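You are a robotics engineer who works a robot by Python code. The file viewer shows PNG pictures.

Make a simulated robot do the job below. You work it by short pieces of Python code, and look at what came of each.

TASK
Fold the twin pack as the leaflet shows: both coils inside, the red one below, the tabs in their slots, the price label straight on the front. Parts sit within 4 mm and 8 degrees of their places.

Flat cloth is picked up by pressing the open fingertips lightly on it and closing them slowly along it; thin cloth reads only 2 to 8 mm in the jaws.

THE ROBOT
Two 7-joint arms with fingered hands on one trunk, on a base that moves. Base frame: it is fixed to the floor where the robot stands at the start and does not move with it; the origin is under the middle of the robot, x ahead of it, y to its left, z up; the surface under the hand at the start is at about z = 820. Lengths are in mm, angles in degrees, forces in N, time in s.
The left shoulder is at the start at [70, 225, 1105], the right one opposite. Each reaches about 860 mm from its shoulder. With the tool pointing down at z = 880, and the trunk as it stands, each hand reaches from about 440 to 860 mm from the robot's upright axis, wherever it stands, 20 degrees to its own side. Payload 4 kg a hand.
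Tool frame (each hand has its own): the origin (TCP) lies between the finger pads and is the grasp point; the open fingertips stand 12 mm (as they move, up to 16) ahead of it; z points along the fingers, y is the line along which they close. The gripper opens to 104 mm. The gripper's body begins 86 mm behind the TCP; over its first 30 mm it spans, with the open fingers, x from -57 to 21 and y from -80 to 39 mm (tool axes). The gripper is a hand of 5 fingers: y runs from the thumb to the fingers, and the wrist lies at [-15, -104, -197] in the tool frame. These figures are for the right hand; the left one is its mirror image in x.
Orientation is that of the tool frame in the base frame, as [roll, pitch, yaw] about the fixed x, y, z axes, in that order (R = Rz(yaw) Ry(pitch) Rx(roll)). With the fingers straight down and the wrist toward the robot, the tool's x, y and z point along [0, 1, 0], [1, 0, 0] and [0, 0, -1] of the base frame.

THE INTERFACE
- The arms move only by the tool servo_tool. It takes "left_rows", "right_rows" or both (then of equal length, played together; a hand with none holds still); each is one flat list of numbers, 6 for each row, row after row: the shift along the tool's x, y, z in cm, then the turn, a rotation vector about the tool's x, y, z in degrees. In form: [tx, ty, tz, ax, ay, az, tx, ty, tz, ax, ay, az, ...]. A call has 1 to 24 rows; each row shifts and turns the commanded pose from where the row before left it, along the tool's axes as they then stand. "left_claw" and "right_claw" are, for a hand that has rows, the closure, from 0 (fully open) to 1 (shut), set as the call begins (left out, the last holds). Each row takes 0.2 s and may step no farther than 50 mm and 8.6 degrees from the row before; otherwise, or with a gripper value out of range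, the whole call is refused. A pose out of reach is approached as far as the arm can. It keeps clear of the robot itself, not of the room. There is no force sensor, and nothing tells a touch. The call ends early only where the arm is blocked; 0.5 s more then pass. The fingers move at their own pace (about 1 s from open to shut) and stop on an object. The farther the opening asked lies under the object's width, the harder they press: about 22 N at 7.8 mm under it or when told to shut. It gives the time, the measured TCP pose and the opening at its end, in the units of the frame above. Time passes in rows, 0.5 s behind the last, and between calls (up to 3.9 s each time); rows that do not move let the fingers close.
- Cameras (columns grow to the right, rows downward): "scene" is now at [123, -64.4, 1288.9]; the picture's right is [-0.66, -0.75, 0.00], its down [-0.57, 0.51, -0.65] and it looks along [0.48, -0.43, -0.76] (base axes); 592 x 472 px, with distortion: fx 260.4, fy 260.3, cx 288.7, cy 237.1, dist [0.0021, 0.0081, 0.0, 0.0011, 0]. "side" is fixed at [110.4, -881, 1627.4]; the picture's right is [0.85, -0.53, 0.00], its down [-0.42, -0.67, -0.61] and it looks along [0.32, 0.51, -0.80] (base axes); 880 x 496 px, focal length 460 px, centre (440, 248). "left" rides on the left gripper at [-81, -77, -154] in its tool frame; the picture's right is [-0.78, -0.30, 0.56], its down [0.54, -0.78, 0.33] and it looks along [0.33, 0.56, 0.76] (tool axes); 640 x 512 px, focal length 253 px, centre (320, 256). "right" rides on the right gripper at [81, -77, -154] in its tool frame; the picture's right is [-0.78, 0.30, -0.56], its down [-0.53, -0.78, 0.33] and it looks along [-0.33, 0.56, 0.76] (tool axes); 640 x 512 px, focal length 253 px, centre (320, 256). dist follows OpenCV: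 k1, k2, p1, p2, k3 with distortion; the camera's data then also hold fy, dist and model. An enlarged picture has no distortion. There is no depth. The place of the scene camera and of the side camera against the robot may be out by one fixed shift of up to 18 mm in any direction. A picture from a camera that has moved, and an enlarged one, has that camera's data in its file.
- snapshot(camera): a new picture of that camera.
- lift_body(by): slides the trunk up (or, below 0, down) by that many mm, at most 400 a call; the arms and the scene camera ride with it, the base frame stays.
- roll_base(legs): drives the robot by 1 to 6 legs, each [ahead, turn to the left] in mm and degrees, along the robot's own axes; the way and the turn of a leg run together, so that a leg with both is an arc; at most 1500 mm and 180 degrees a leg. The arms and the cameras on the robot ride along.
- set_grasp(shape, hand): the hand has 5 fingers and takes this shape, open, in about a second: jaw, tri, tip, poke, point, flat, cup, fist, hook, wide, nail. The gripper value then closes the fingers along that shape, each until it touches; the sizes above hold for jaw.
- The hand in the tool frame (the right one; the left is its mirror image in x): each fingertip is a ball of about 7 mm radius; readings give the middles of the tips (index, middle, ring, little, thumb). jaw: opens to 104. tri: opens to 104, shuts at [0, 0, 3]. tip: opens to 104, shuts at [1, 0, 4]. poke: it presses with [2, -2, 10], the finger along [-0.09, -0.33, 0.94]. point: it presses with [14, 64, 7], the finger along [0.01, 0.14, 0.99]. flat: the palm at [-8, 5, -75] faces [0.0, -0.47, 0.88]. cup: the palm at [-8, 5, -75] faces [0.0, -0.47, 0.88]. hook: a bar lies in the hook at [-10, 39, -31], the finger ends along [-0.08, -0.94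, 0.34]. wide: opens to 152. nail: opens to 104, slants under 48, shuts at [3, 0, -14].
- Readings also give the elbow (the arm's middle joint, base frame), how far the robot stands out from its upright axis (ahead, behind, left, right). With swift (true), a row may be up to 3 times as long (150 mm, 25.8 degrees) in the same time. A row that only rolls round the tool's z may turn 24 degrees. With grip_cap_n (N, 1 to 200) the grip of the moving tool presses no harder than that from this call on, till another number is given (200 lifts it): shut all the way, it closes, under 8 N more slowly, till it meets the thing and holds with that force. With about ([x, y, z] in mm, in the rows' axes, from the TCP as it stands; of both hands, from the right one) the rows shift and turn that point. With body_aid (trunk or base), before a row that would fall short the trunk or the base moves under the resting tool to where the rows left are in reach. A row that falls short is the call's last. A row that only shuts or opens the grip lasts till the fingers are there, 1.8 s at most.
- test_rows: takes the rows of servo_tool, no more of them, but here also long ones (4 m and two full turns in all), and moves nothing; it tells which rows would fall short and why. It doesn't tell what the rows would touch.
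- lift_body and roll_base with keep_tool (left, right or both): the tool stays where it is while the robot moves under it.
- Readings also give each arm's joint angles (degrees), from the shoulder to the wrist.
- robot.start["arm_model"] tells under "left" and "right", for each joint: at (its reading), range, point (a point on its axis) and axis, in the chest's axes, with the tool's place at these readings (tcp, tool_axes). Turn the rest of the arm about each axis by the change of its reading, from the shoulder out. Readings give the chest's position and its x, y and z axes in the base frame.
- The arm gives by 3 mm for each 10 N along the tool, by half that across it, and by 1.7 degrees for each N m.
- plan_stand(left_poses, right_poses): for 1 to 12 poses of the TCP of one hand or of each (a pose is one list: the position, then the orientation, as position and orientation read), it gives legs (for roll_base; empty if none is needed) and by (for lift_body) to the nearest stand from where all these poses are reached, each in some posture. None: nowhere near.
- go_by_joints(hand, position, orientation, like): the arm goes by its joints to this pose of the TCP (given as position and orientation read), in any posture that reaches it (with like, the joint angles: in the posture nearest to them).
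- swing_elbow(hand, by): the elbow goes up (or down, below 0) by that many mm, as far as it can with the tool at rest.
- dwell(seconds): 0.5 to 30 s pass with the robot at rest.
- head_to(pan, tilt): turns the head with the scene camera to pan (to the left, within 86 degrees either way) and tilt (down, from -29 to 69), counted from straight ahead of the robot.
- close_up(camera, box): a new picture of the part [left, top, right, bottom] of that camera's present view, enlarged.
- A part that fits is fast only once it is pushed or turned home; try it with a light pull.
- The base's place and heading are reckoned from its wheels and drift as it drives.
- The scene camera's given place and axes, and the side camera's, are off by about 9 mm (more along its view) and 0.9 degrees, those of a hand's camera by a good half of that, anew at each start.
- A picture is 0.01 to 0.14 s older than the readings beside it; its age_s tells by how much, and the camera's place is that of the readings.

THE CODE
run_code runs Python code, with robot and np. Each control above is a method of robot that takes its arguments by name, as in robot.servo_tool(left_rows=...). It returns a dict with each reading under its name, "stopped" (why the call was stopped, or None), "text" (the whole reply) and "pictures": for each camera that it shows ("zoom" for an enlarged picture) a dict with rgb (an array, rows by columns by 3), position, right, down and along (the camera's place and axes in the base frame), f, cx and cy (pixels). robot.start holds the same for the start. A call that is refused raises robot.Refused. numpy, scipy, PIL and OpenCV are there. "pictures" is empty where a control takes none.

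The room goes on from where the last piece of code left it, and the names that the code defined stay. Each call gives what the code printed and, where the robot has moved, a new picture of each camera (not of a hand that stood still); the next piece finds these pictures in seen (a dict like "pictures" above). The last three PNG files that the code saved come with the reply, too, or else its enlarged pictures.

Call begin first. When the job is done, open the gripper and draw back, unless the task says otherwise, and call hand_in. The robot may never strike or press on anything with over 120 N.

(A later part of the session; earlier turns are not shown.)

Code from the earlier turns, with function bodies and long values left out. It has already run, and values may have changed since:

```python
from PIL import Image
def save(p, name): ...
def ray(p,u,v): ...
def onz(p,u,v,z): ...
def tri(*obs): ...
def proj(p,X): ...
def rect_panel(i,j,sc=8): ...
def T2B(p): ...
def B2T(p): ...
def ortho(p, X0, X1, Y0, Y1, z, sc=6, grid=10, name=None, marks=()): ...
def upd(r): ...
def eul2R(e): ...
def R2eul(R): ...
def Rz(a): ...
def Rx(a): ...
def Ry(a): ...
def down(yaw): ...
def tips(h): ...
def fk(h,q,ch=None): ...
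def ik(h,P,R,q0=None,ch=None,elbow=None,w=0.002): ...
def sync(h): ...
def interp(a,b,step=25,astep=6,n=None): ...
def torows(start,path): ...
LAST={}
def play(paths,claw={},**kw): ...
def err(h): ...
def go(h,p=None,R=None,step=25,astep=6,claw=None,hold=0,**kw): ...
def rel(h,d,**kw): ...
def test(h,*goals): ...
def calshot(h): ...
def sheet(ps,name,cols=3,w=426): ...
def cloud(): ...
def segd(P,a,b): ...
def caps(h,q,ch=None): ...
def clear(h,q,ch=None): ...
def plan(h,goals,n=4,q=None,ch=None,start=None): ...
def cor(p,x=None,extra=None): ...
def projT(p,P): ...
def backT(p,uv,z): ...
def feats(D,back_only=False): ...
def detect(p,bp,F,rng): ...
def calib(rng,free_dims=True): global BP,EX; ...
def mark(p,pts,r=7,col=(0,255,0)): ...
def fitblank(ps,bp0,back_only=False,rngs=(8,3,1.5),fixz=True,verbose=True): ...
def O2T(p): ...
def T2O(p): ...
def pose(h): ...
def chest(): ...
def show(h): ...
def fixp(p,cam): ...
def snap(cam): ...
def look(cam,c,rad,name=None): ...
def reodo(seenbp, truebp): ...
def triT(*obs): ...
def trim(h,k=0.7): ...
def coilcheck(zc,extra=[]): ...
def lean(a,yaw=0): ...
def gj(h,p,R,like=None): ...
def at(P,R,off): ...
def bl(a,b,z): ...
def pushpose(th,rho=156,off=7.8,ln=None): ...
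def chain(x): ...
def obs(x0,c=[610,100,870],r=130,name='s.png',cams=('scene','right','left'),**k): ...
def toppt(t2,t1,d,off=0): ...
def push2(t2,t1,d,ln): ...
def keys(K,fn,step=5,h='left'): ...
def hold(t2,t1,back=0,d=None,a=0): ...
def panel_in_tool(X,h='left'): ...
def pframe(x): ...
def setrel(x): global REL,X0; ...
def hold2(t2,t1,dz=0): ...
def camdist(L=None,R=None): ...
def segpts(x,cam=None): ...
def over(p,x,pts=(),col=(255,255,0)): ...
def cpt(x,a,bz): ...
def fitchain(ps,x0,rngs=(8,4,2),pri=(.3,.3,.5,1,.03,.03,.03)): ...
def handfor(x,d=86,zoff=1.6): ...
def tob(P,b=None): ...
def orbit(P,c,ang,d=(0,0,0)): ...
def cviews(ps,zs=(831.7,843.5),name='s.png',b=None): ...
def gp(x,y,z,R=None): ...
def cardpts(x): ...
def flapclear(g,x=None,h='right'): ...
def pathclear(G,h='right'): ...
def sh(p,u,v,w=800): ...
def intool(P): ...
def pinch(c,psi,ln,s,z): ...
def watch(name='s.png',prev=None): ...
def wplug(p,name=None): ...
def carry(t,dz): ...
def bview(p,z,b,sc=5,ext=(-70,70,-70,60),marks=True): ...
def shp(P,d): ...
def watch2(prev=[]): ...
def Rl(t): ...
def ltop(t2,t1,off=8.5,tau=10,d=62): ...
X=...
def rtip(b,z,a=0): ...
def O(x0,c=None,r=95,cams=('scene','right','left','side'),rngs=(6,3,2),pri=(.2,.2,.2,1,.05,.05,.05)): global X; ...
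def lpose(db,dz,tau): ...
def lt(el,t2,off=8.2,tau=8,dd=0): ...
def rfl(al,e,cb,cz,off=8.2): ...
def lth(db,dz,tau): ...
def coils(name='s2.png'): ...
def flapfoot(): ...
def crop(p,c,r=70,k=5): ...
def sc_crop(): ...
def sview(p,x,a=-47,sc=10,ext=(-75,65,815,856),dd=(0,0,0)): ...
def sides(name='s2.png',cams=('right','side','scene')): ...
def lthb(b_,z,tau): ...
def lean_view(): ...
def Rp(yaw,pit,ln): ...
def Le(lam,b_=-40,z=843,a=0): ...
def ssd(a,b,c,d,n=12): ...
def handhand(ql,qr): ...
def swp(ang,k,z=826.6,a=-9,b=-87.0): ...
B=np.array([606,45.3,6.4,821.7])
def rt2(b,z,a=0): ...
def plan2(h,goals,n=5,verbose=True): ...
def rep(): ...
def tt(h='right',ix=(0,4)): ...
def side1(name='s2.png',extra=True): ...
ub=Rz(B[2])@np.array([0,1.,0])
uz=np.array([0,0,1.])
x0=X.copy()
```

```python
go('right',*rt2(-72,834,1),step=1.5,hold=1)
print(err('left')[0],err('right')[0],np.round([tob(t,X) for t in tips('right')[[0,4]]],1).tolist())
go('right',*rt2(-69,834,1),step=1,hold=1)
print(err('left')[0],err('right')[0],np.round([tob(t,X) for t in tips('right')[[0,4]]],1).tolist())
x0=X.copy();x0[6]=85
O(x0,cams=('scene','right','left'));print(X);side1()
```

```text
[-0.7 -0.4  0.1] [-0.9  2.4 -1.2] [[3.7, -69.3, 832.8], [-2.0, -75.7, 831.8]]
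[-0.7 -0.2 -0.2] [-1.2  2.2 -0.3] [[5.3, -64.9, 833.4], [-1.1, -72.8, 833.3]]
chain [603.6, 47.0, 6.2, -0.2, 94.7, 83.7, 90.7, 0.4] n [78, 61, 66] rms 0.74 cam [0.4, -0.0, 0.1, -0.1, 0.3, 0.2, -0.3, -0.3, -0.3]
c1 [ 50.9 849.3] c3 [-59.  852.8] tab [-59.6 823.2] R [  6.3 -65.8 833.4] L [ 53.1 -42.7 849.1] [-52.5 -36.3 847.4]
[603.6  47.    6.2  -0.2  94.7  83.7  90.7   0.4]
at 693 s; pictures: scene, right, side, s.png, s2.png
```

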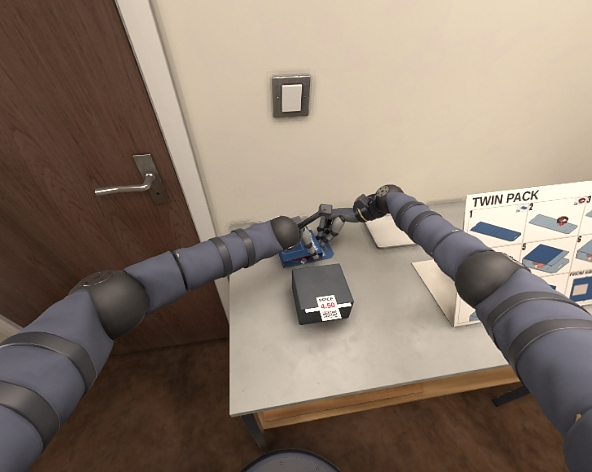

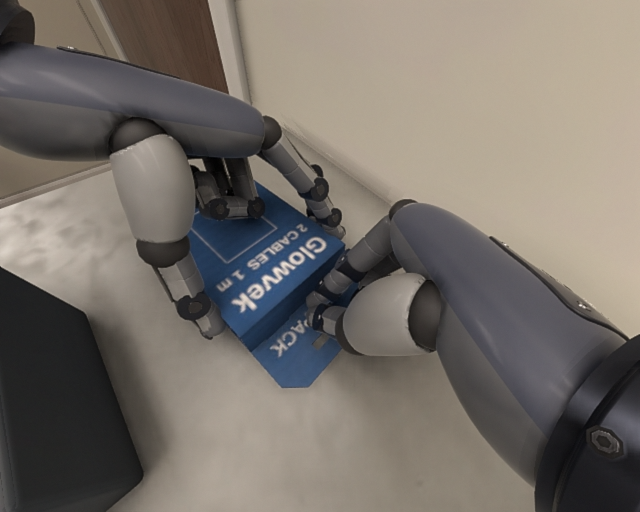

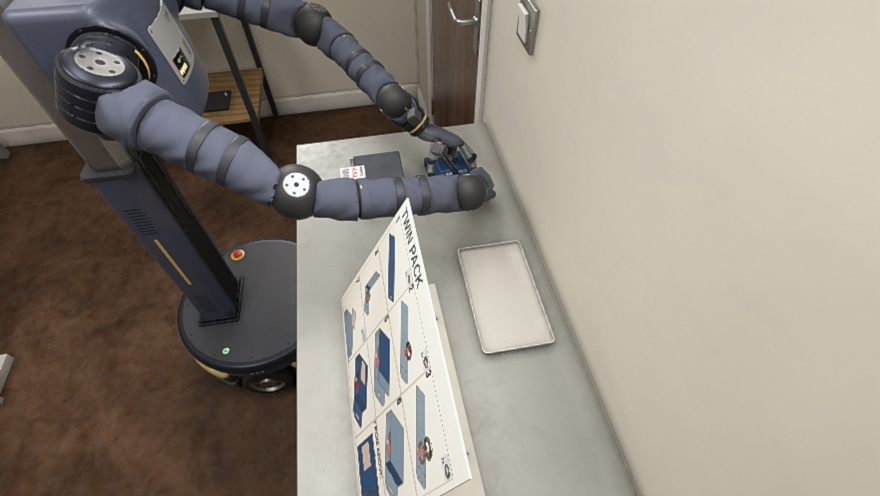

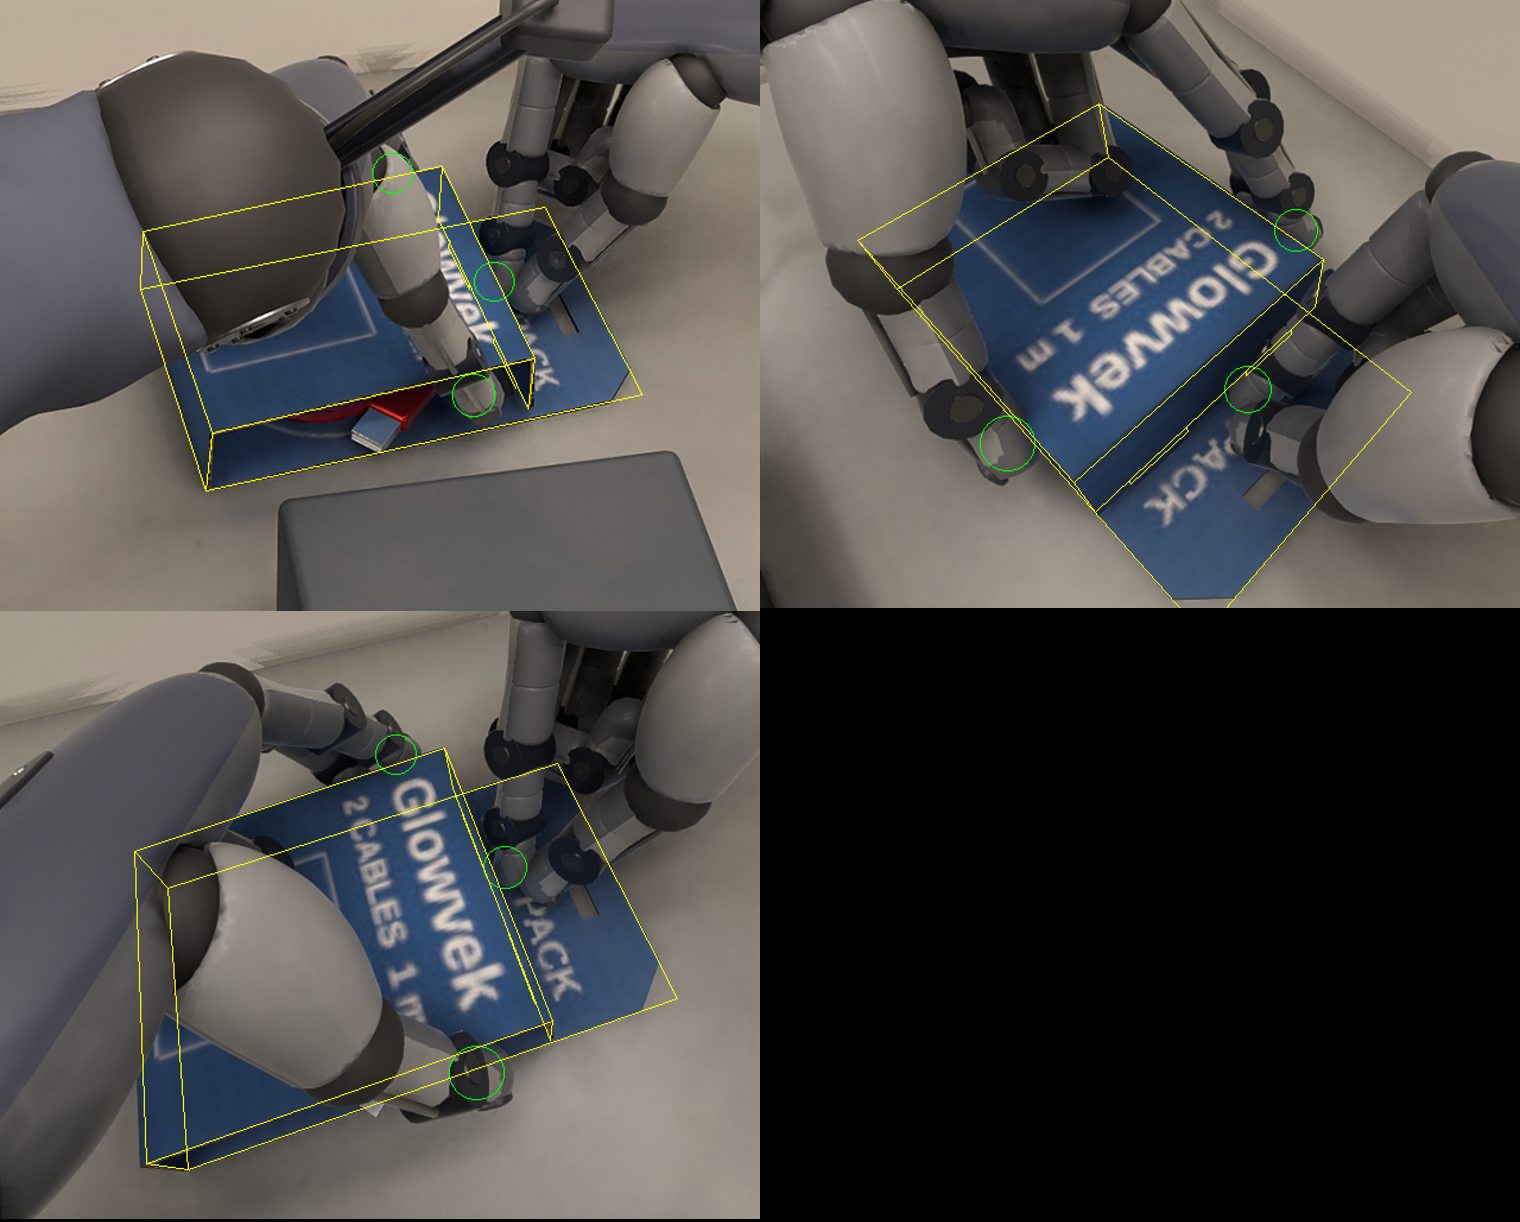

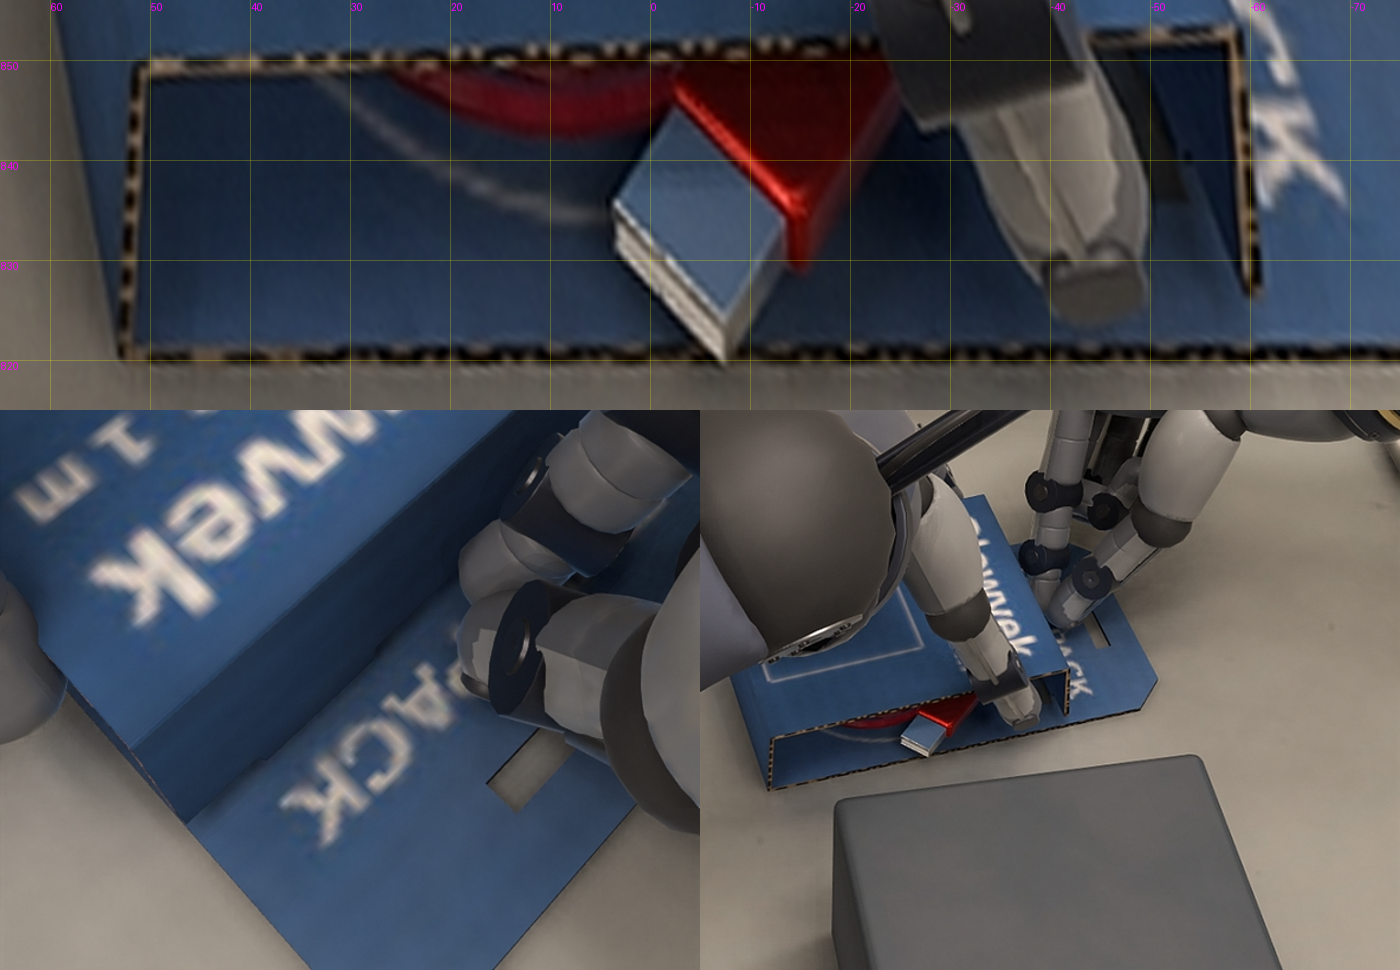

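```python
go('right',*rt2(-69,836.5,1),step=1.3)
go('right',*rt2(-67.2,836.5,1),step=.9,hold=1)
print(err('left')[0],err('right')[0],np.round([tob(t,X) for t in tips('right')[[0,4]]],1).tolist())
rel('left',0.8*uz,step=1)
go('right',*rt2(-67.2,830.5,1),step=1.2,hold=1)
print(err('left')[0],err('right')[0],np.round([tob(t,X) for t in tips('right')[[0,4]]],1).tolist())
x0=X.copy();x0[6]=93
O(x0,cams=('scene','right','left'));print(X);side1()
```

```text
[-0.6 -0.3 -0.1] [ 0.1  1.1 -0.3] [[-5.3, -72.8, 842.4], [11.0, -73.0, 836.3]]
[-1.8 -0.1 -0.1] [-0.1  1.4  2.2] [[-2.2, -70.9, 837.1], [11.5, -73.9, 832.3]]
chain [603.5, 47.2, 6.1, -0.3, 100.4, 77.8, 95.9, 0.3] n [76, 61, 58] rms 0.72 cam [0.3, -0.6, 0.3, -1.1, 0.3, -0.6, 0.8, 0.3, 0.3]
c1 [ 48.1 848.7] c3 [-61.9 852.5] tab [-59.8 823. ] R [ -1.8 -71.2 837.1] L [ 51.5 -44.1 851.4] [-53.2 -37.5 848.3]
[603.5  47.2   6.1  -0.3 100.4  77.8  95.9   0.3]
at 697 s; pictures: scene, left, side, s.png, s2.png
```

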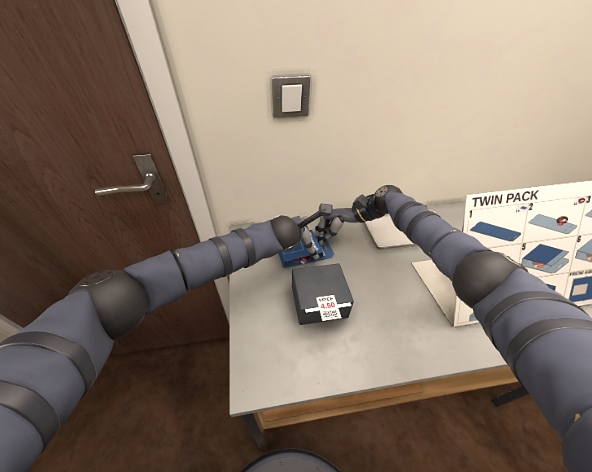

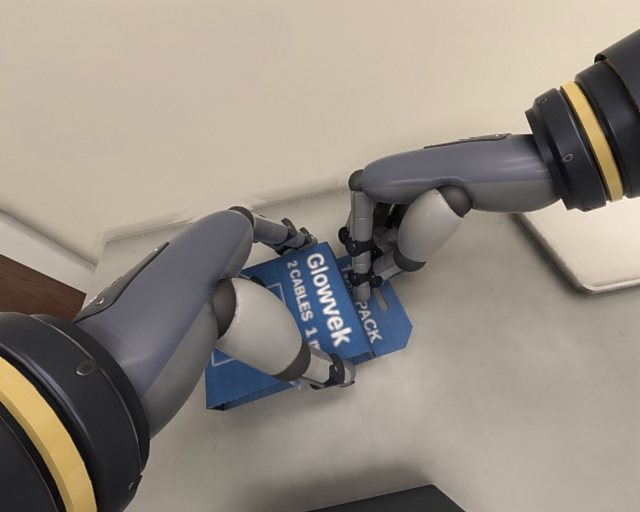

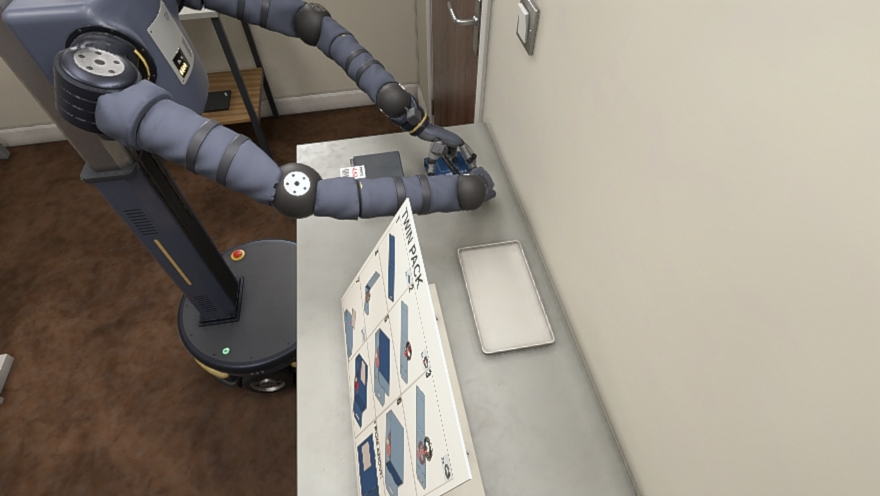

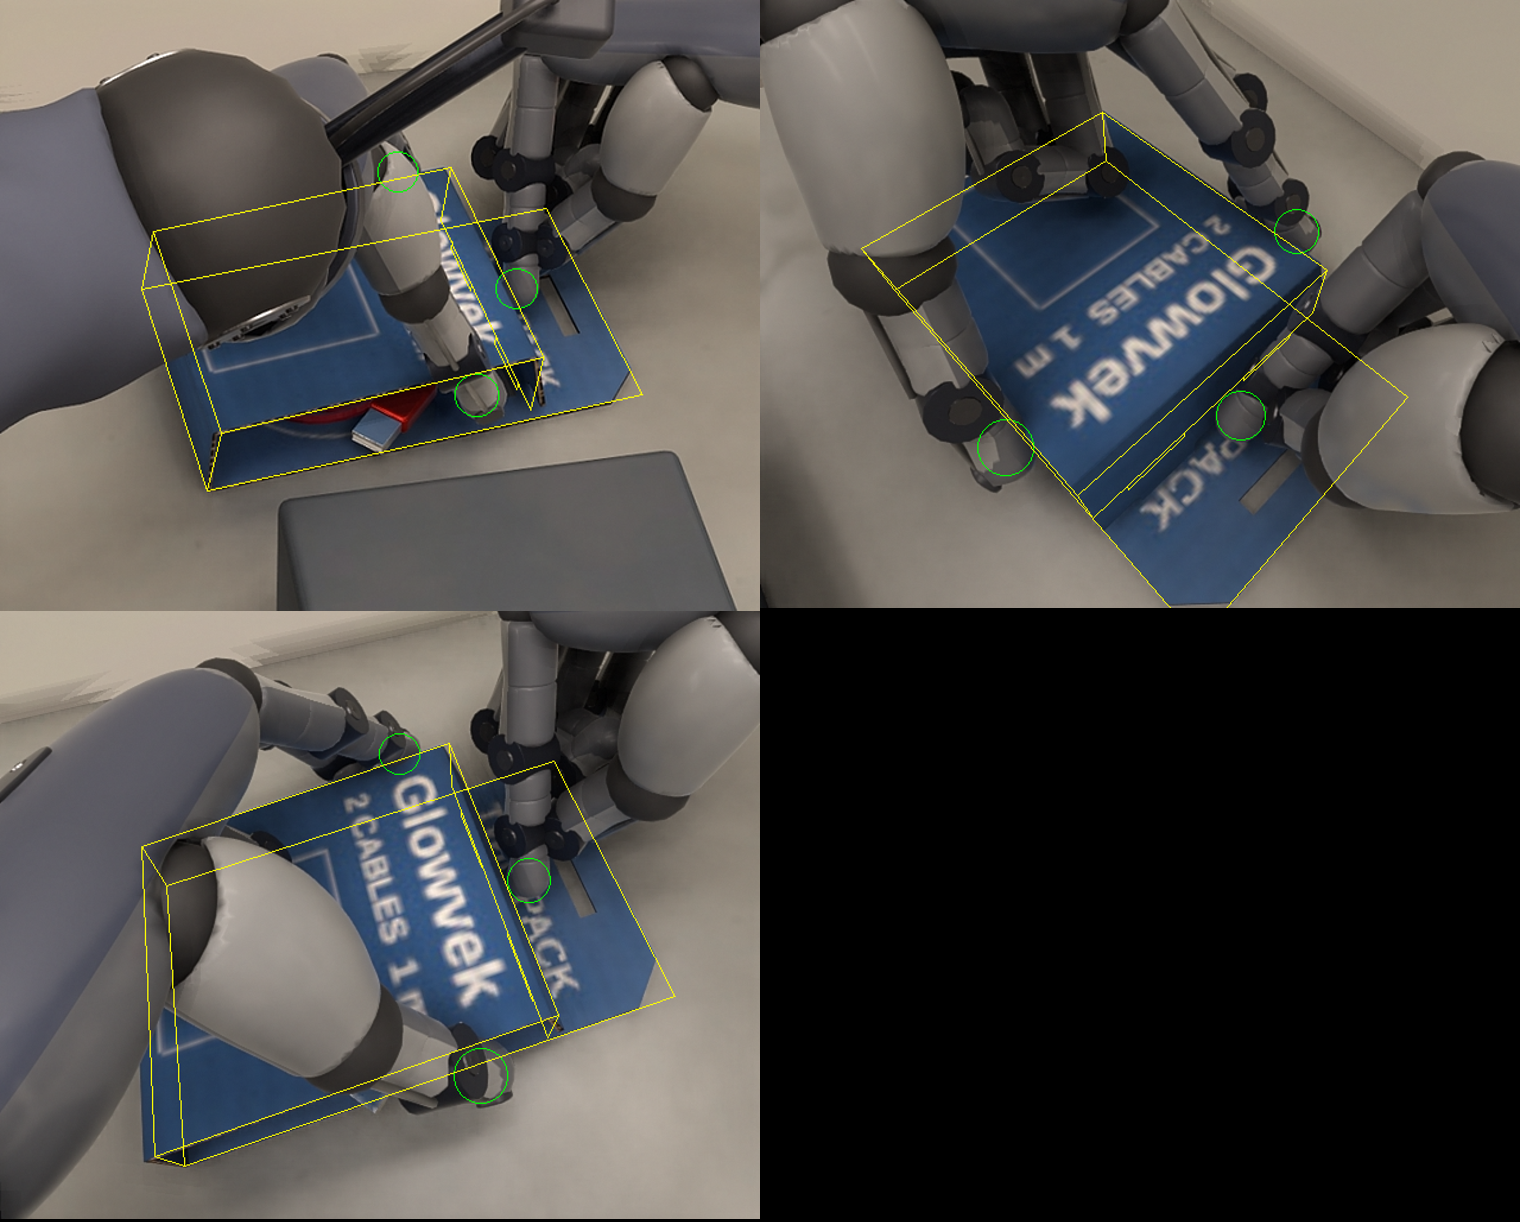

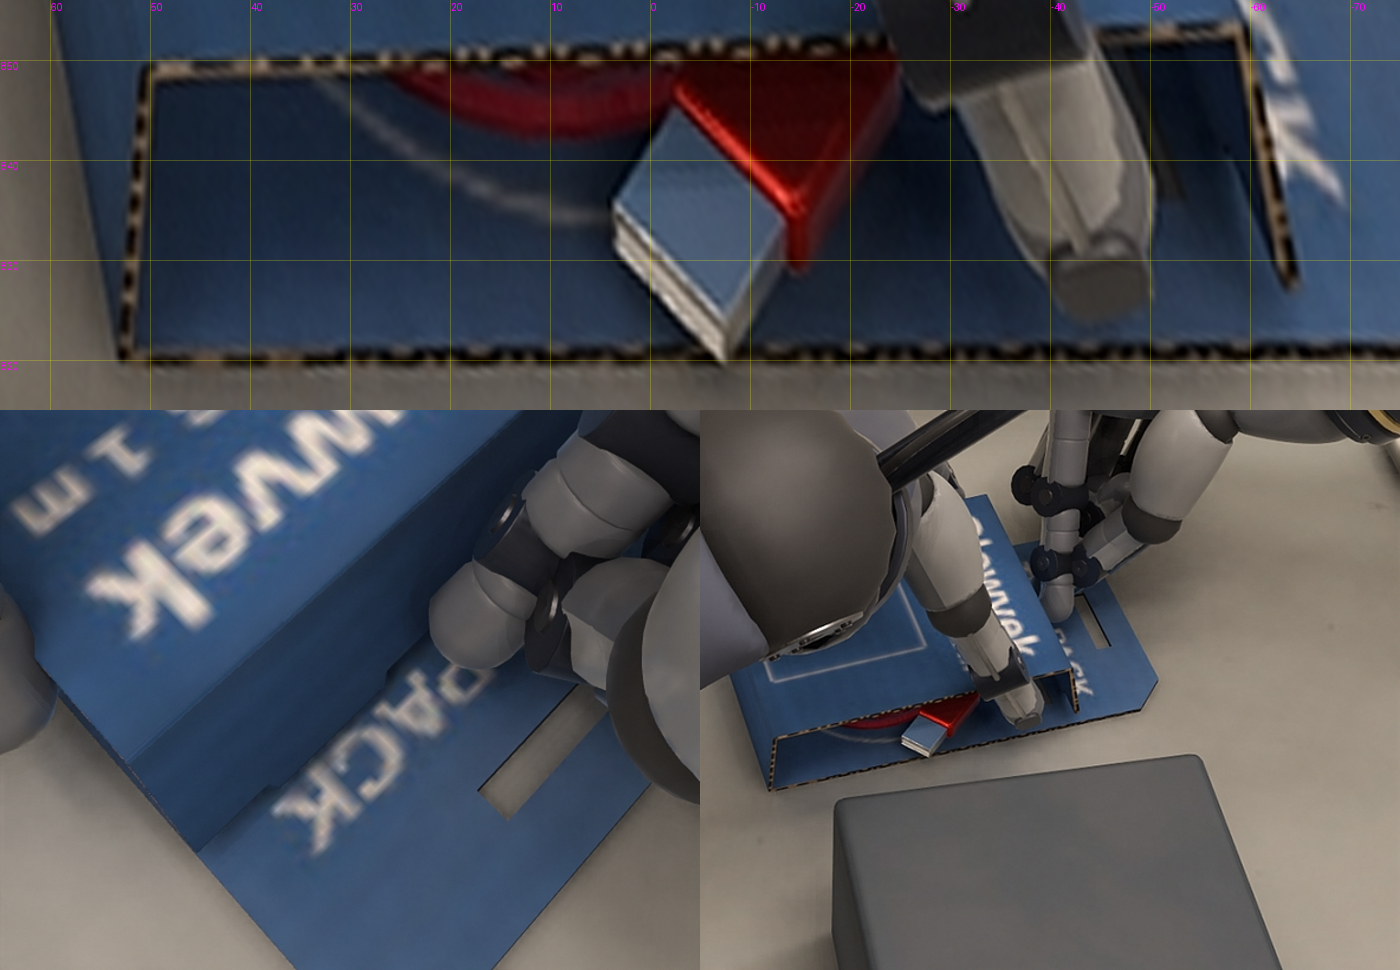

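```python
rel('left',2.4*ub,step=.8)
x0=X.copy();x0[4]=90;x0[5]=88;x0[6]=77
O(x0,cams=('scene','right','left'));print(X)
go('right',*rt2(-67.2,835,1),step=1.2)
go('right',*rt2(-64,835,1),step=.8,hold=1)
print(err('left')[0],err('right')[0],np.round([tob(t,X) for t in tips('right')[[0,4]]],1).tolist())
x0=X.copy();x0[6]=85
O(x0,cams=('scene','right','left'));print(X);side1()
```

```text
chain [602.9, 46.9, 6.4, 0.0, 90.4, 88.0, 76.4, 0.1] n [66, 55, 76] rms 0.67 cam [0.5, -0.4, 0.1, -1.0, 0.5, -0.5, 0.5, -0.1, -0.1]
c1 [ 53. 850.] c3 [-57.  853.1] tab [-64.7 824.5] R [ -2.  -70.7 836.8] L [ 52.3 -43.4 851.5] [-52.3 -36.  848.4]
[602.9  46.9   6.4   0.   90.4  88.   76.4   0.1]
[-0.2  0.9  0.4] [ 0.2  0.5 -1.5] [[0.2, -67.4, 837.2], [9.9, -72.0, 832.5]]
chain [603.2, 48.3, 6.4, 0.1, 95.8, 82.8, 93.1, -0.1] n [80, 56, 67] rms 0.74 cam [0.4, -0.5, 0.2, -0.8, 1.0, -0.5, 0.4, -0.4, 0.0]
c1 [ 50.2 850.1] c3 [-59.8 852.6] tab [-58.8 823. ] R [ -0.3 -68.8 837.2] L [ 53.1 -42.4 851.9] [-51.3 -36.2 848.4]
[603.2  48.3   6.4   0.1  95.8  82.8  93.1  -0.1]
at 700 s; pictures: scene, right, side, s.png, s2.png
```

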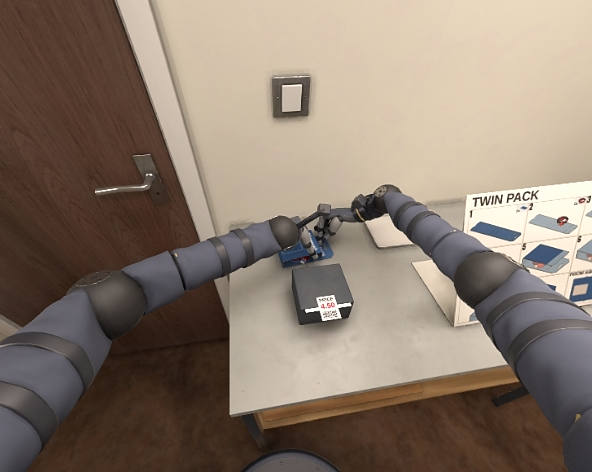

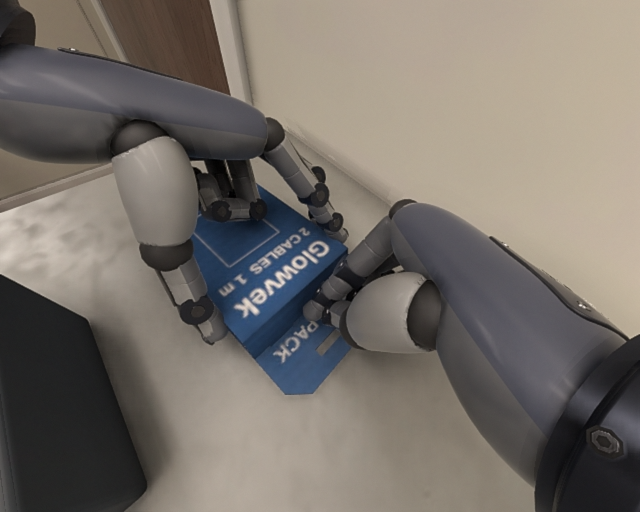

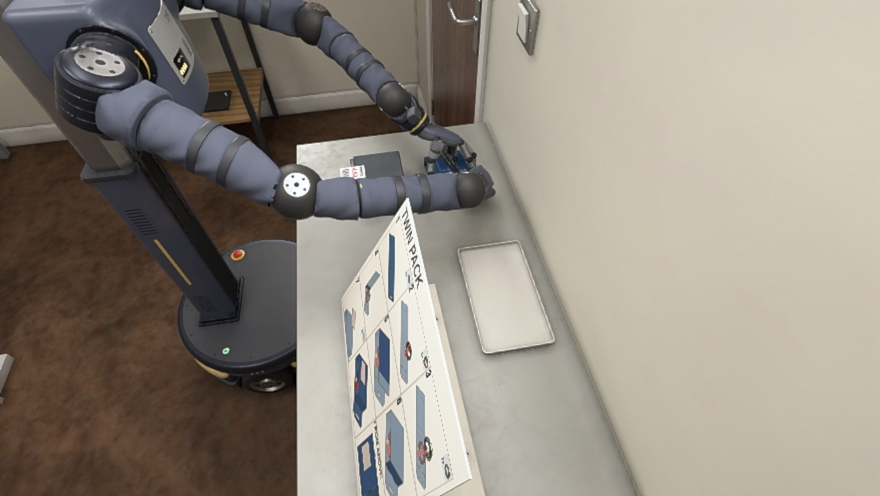

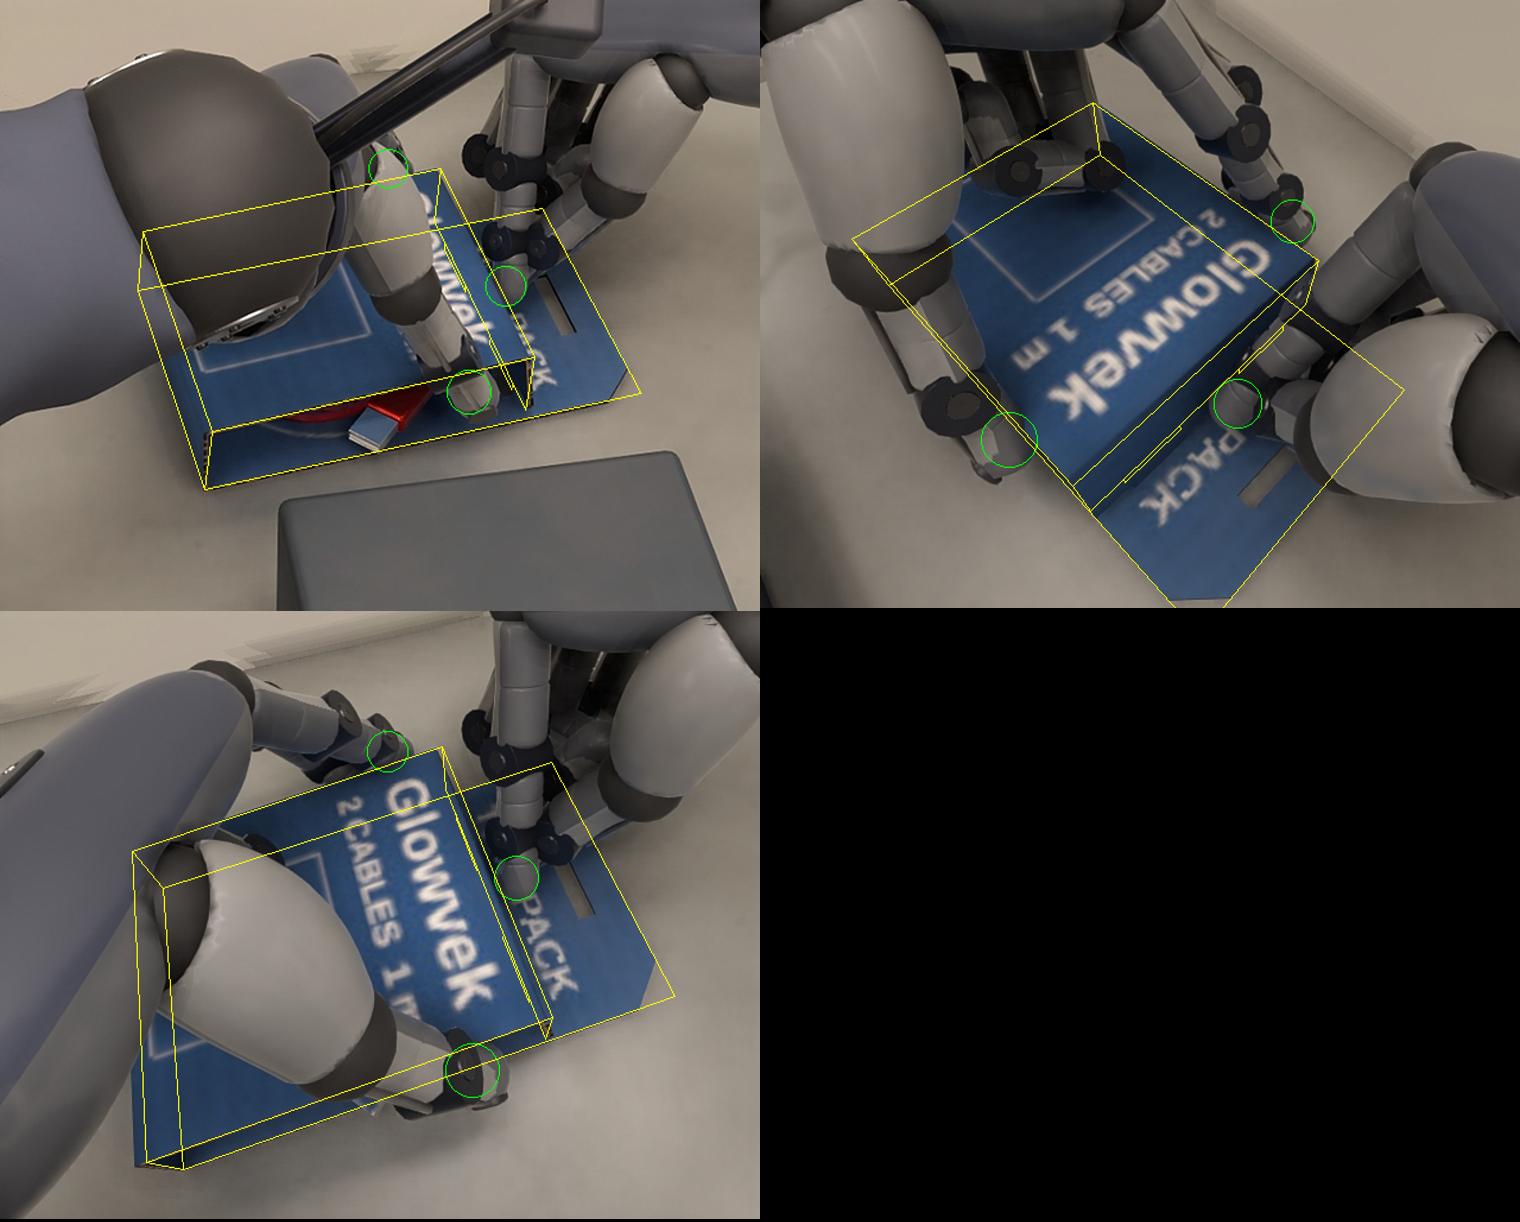

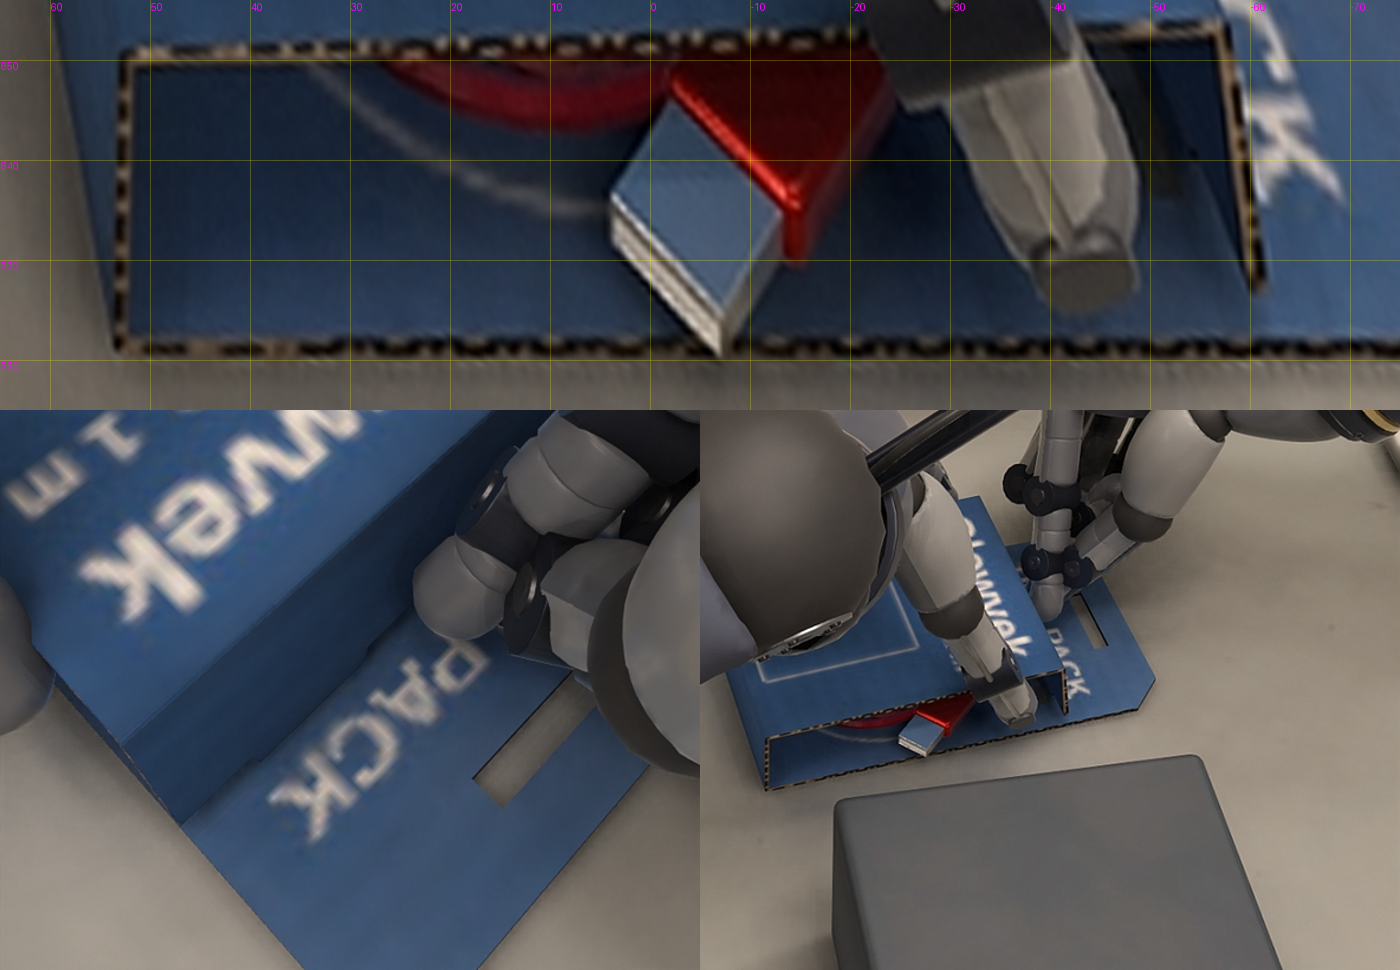

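```python
Xs=X.copy();Xs[4:7]=[91,87,86]
def side2(name='s2.png'):
    ims=[sview(look('scene',bl(-47,-5,835),62),Xs,dd=DD)]
    a=Image.fromarray(look('right',bl(-22,-60,825),38)['rgb'].astype(np.uint8)).resize((700,560))
    b=sview(look('scene',bl(-47,-55,835),25),Xs,dd=DD,sc=14,ext=(-80,-30,816,856))
    im=Image.new('RGB',(1400,410+560));im.paste(ims[0],(0,0));im.paste(a,(0,410));im.paste(b,(700,410));im.save(name)
DD=np.array([p['dd'] for p in LAST['ps'] if p['cam']=='scene'][0])+[0,0,.6]
go('right',*rt2(-62.3,835,1),step=.6,hold=1)
print(err('left')[0],err('right')[0],np.round([tob(t,X) for t in tips('right')[[0,4]]],1).tolist())
side2()
```

```text
[-0.1  0.9  0.4] [ 0.6 -0.6 -1.7] [[0.0, -68.3, 837.0], [9.7, -72.9, 832.3]]
at 701 s; pictures: scene, side, s2.png
```

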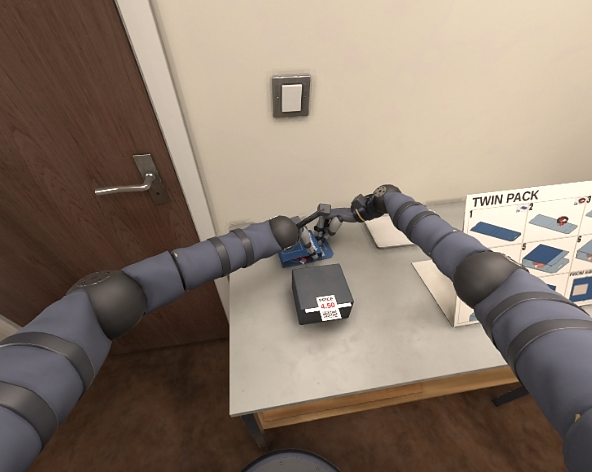

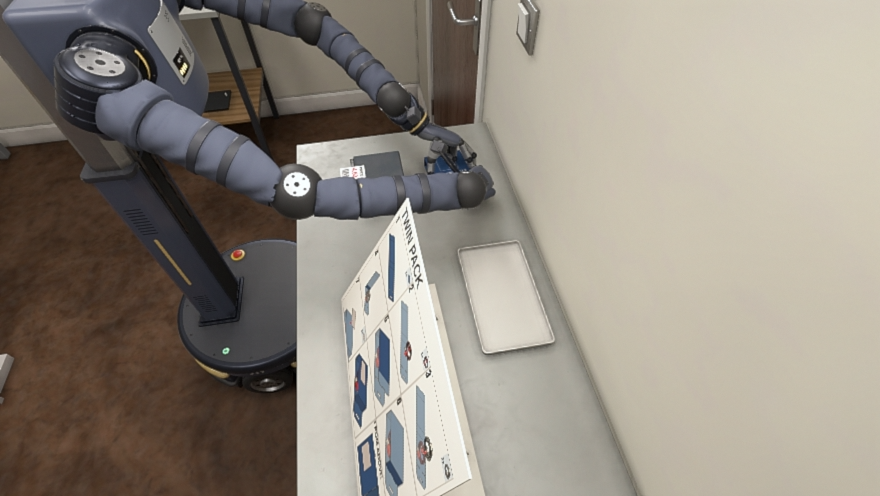

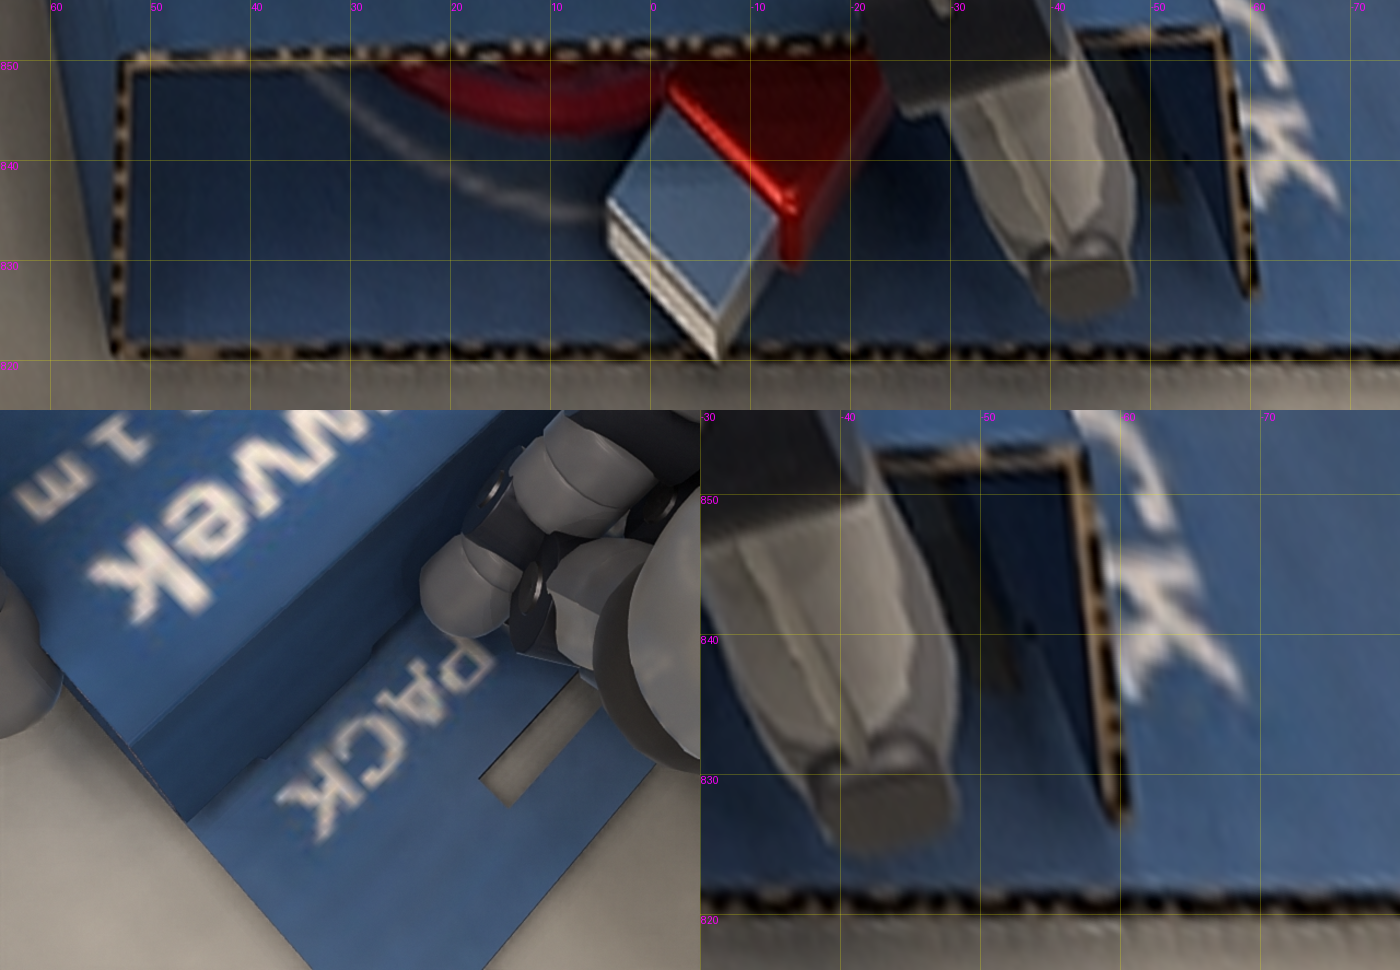

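```python
go('right',*rt2(-60.9,835,1),step=.5,hold=1)
print(err('left')[0],err('right')[0],np.round([tob(t,X) for t in tips('right')[[0,4]]],1).tolist())
side2()
```

```text
[-0.1  0.9  0.4] [ 0.6  0.3 -0.8] [[0.1, -66.0, 837.9], [9.8, -70.6, 833.2]]
at 702 s; pictures: scene, side, s2.png
```

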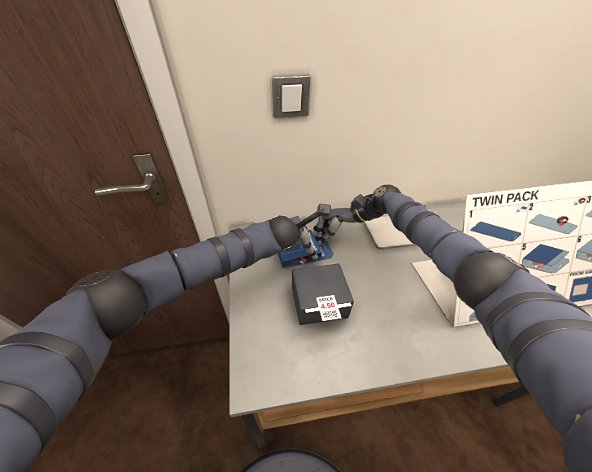

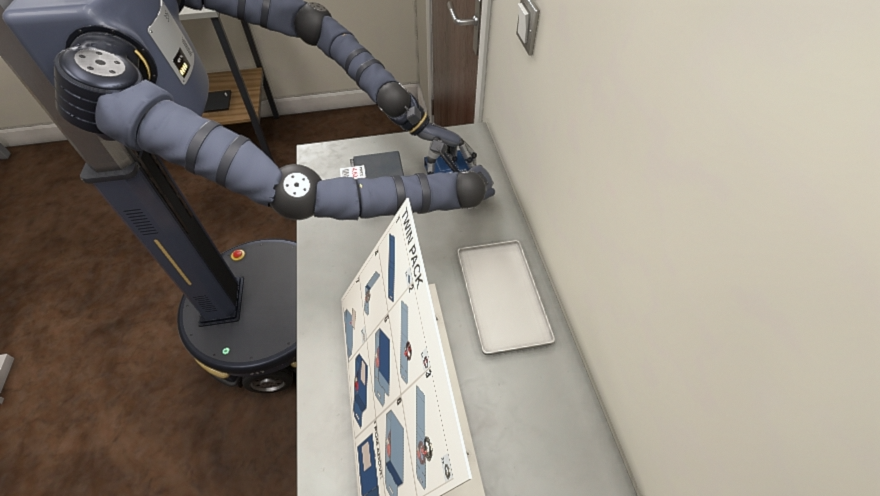

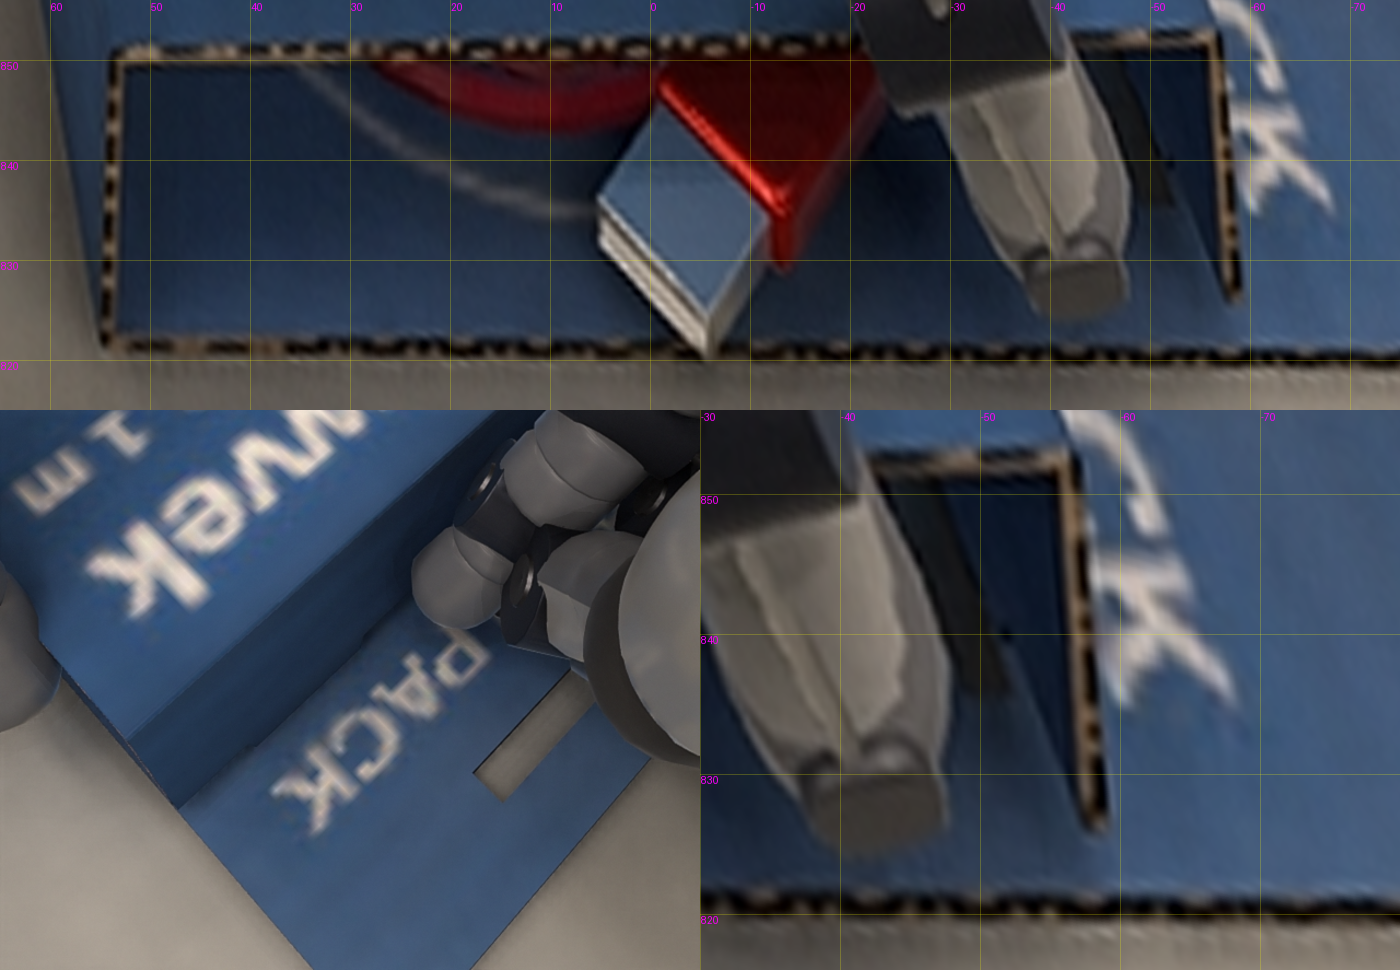

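```python
go('right',*rt2(-60.9,834,1),step=.5)
go('right',*rt2(-58.9,834,1),step=.5,hold=1)
print(err('left')[0],err('right')[0],np.round([tob(t,X) for t in tips('right')[[0,4]]],1).tolist())
go('right',*rt2(-58.9,830.5,1),step=.9,hold=1)
print(err('left')[0],err('right')[0],np.round([tob(t,X) for t in tips('right')[[0,4]]],1).tolist())
side2()
```

```text
[-0.2  0.9  0.5] [-0.3 -0.3 -0.7] [[-0.8, -64.5, 837.0], [9.0, -69.3, 832.4]]
[-0.3  1.2  0.7] [ 1.1 -0.4  3.6] [[0.6, -64.7, 837.8], [10.4, -69.6, 833.2]]
at 705 s; pictures: scene, side, s2.png
```

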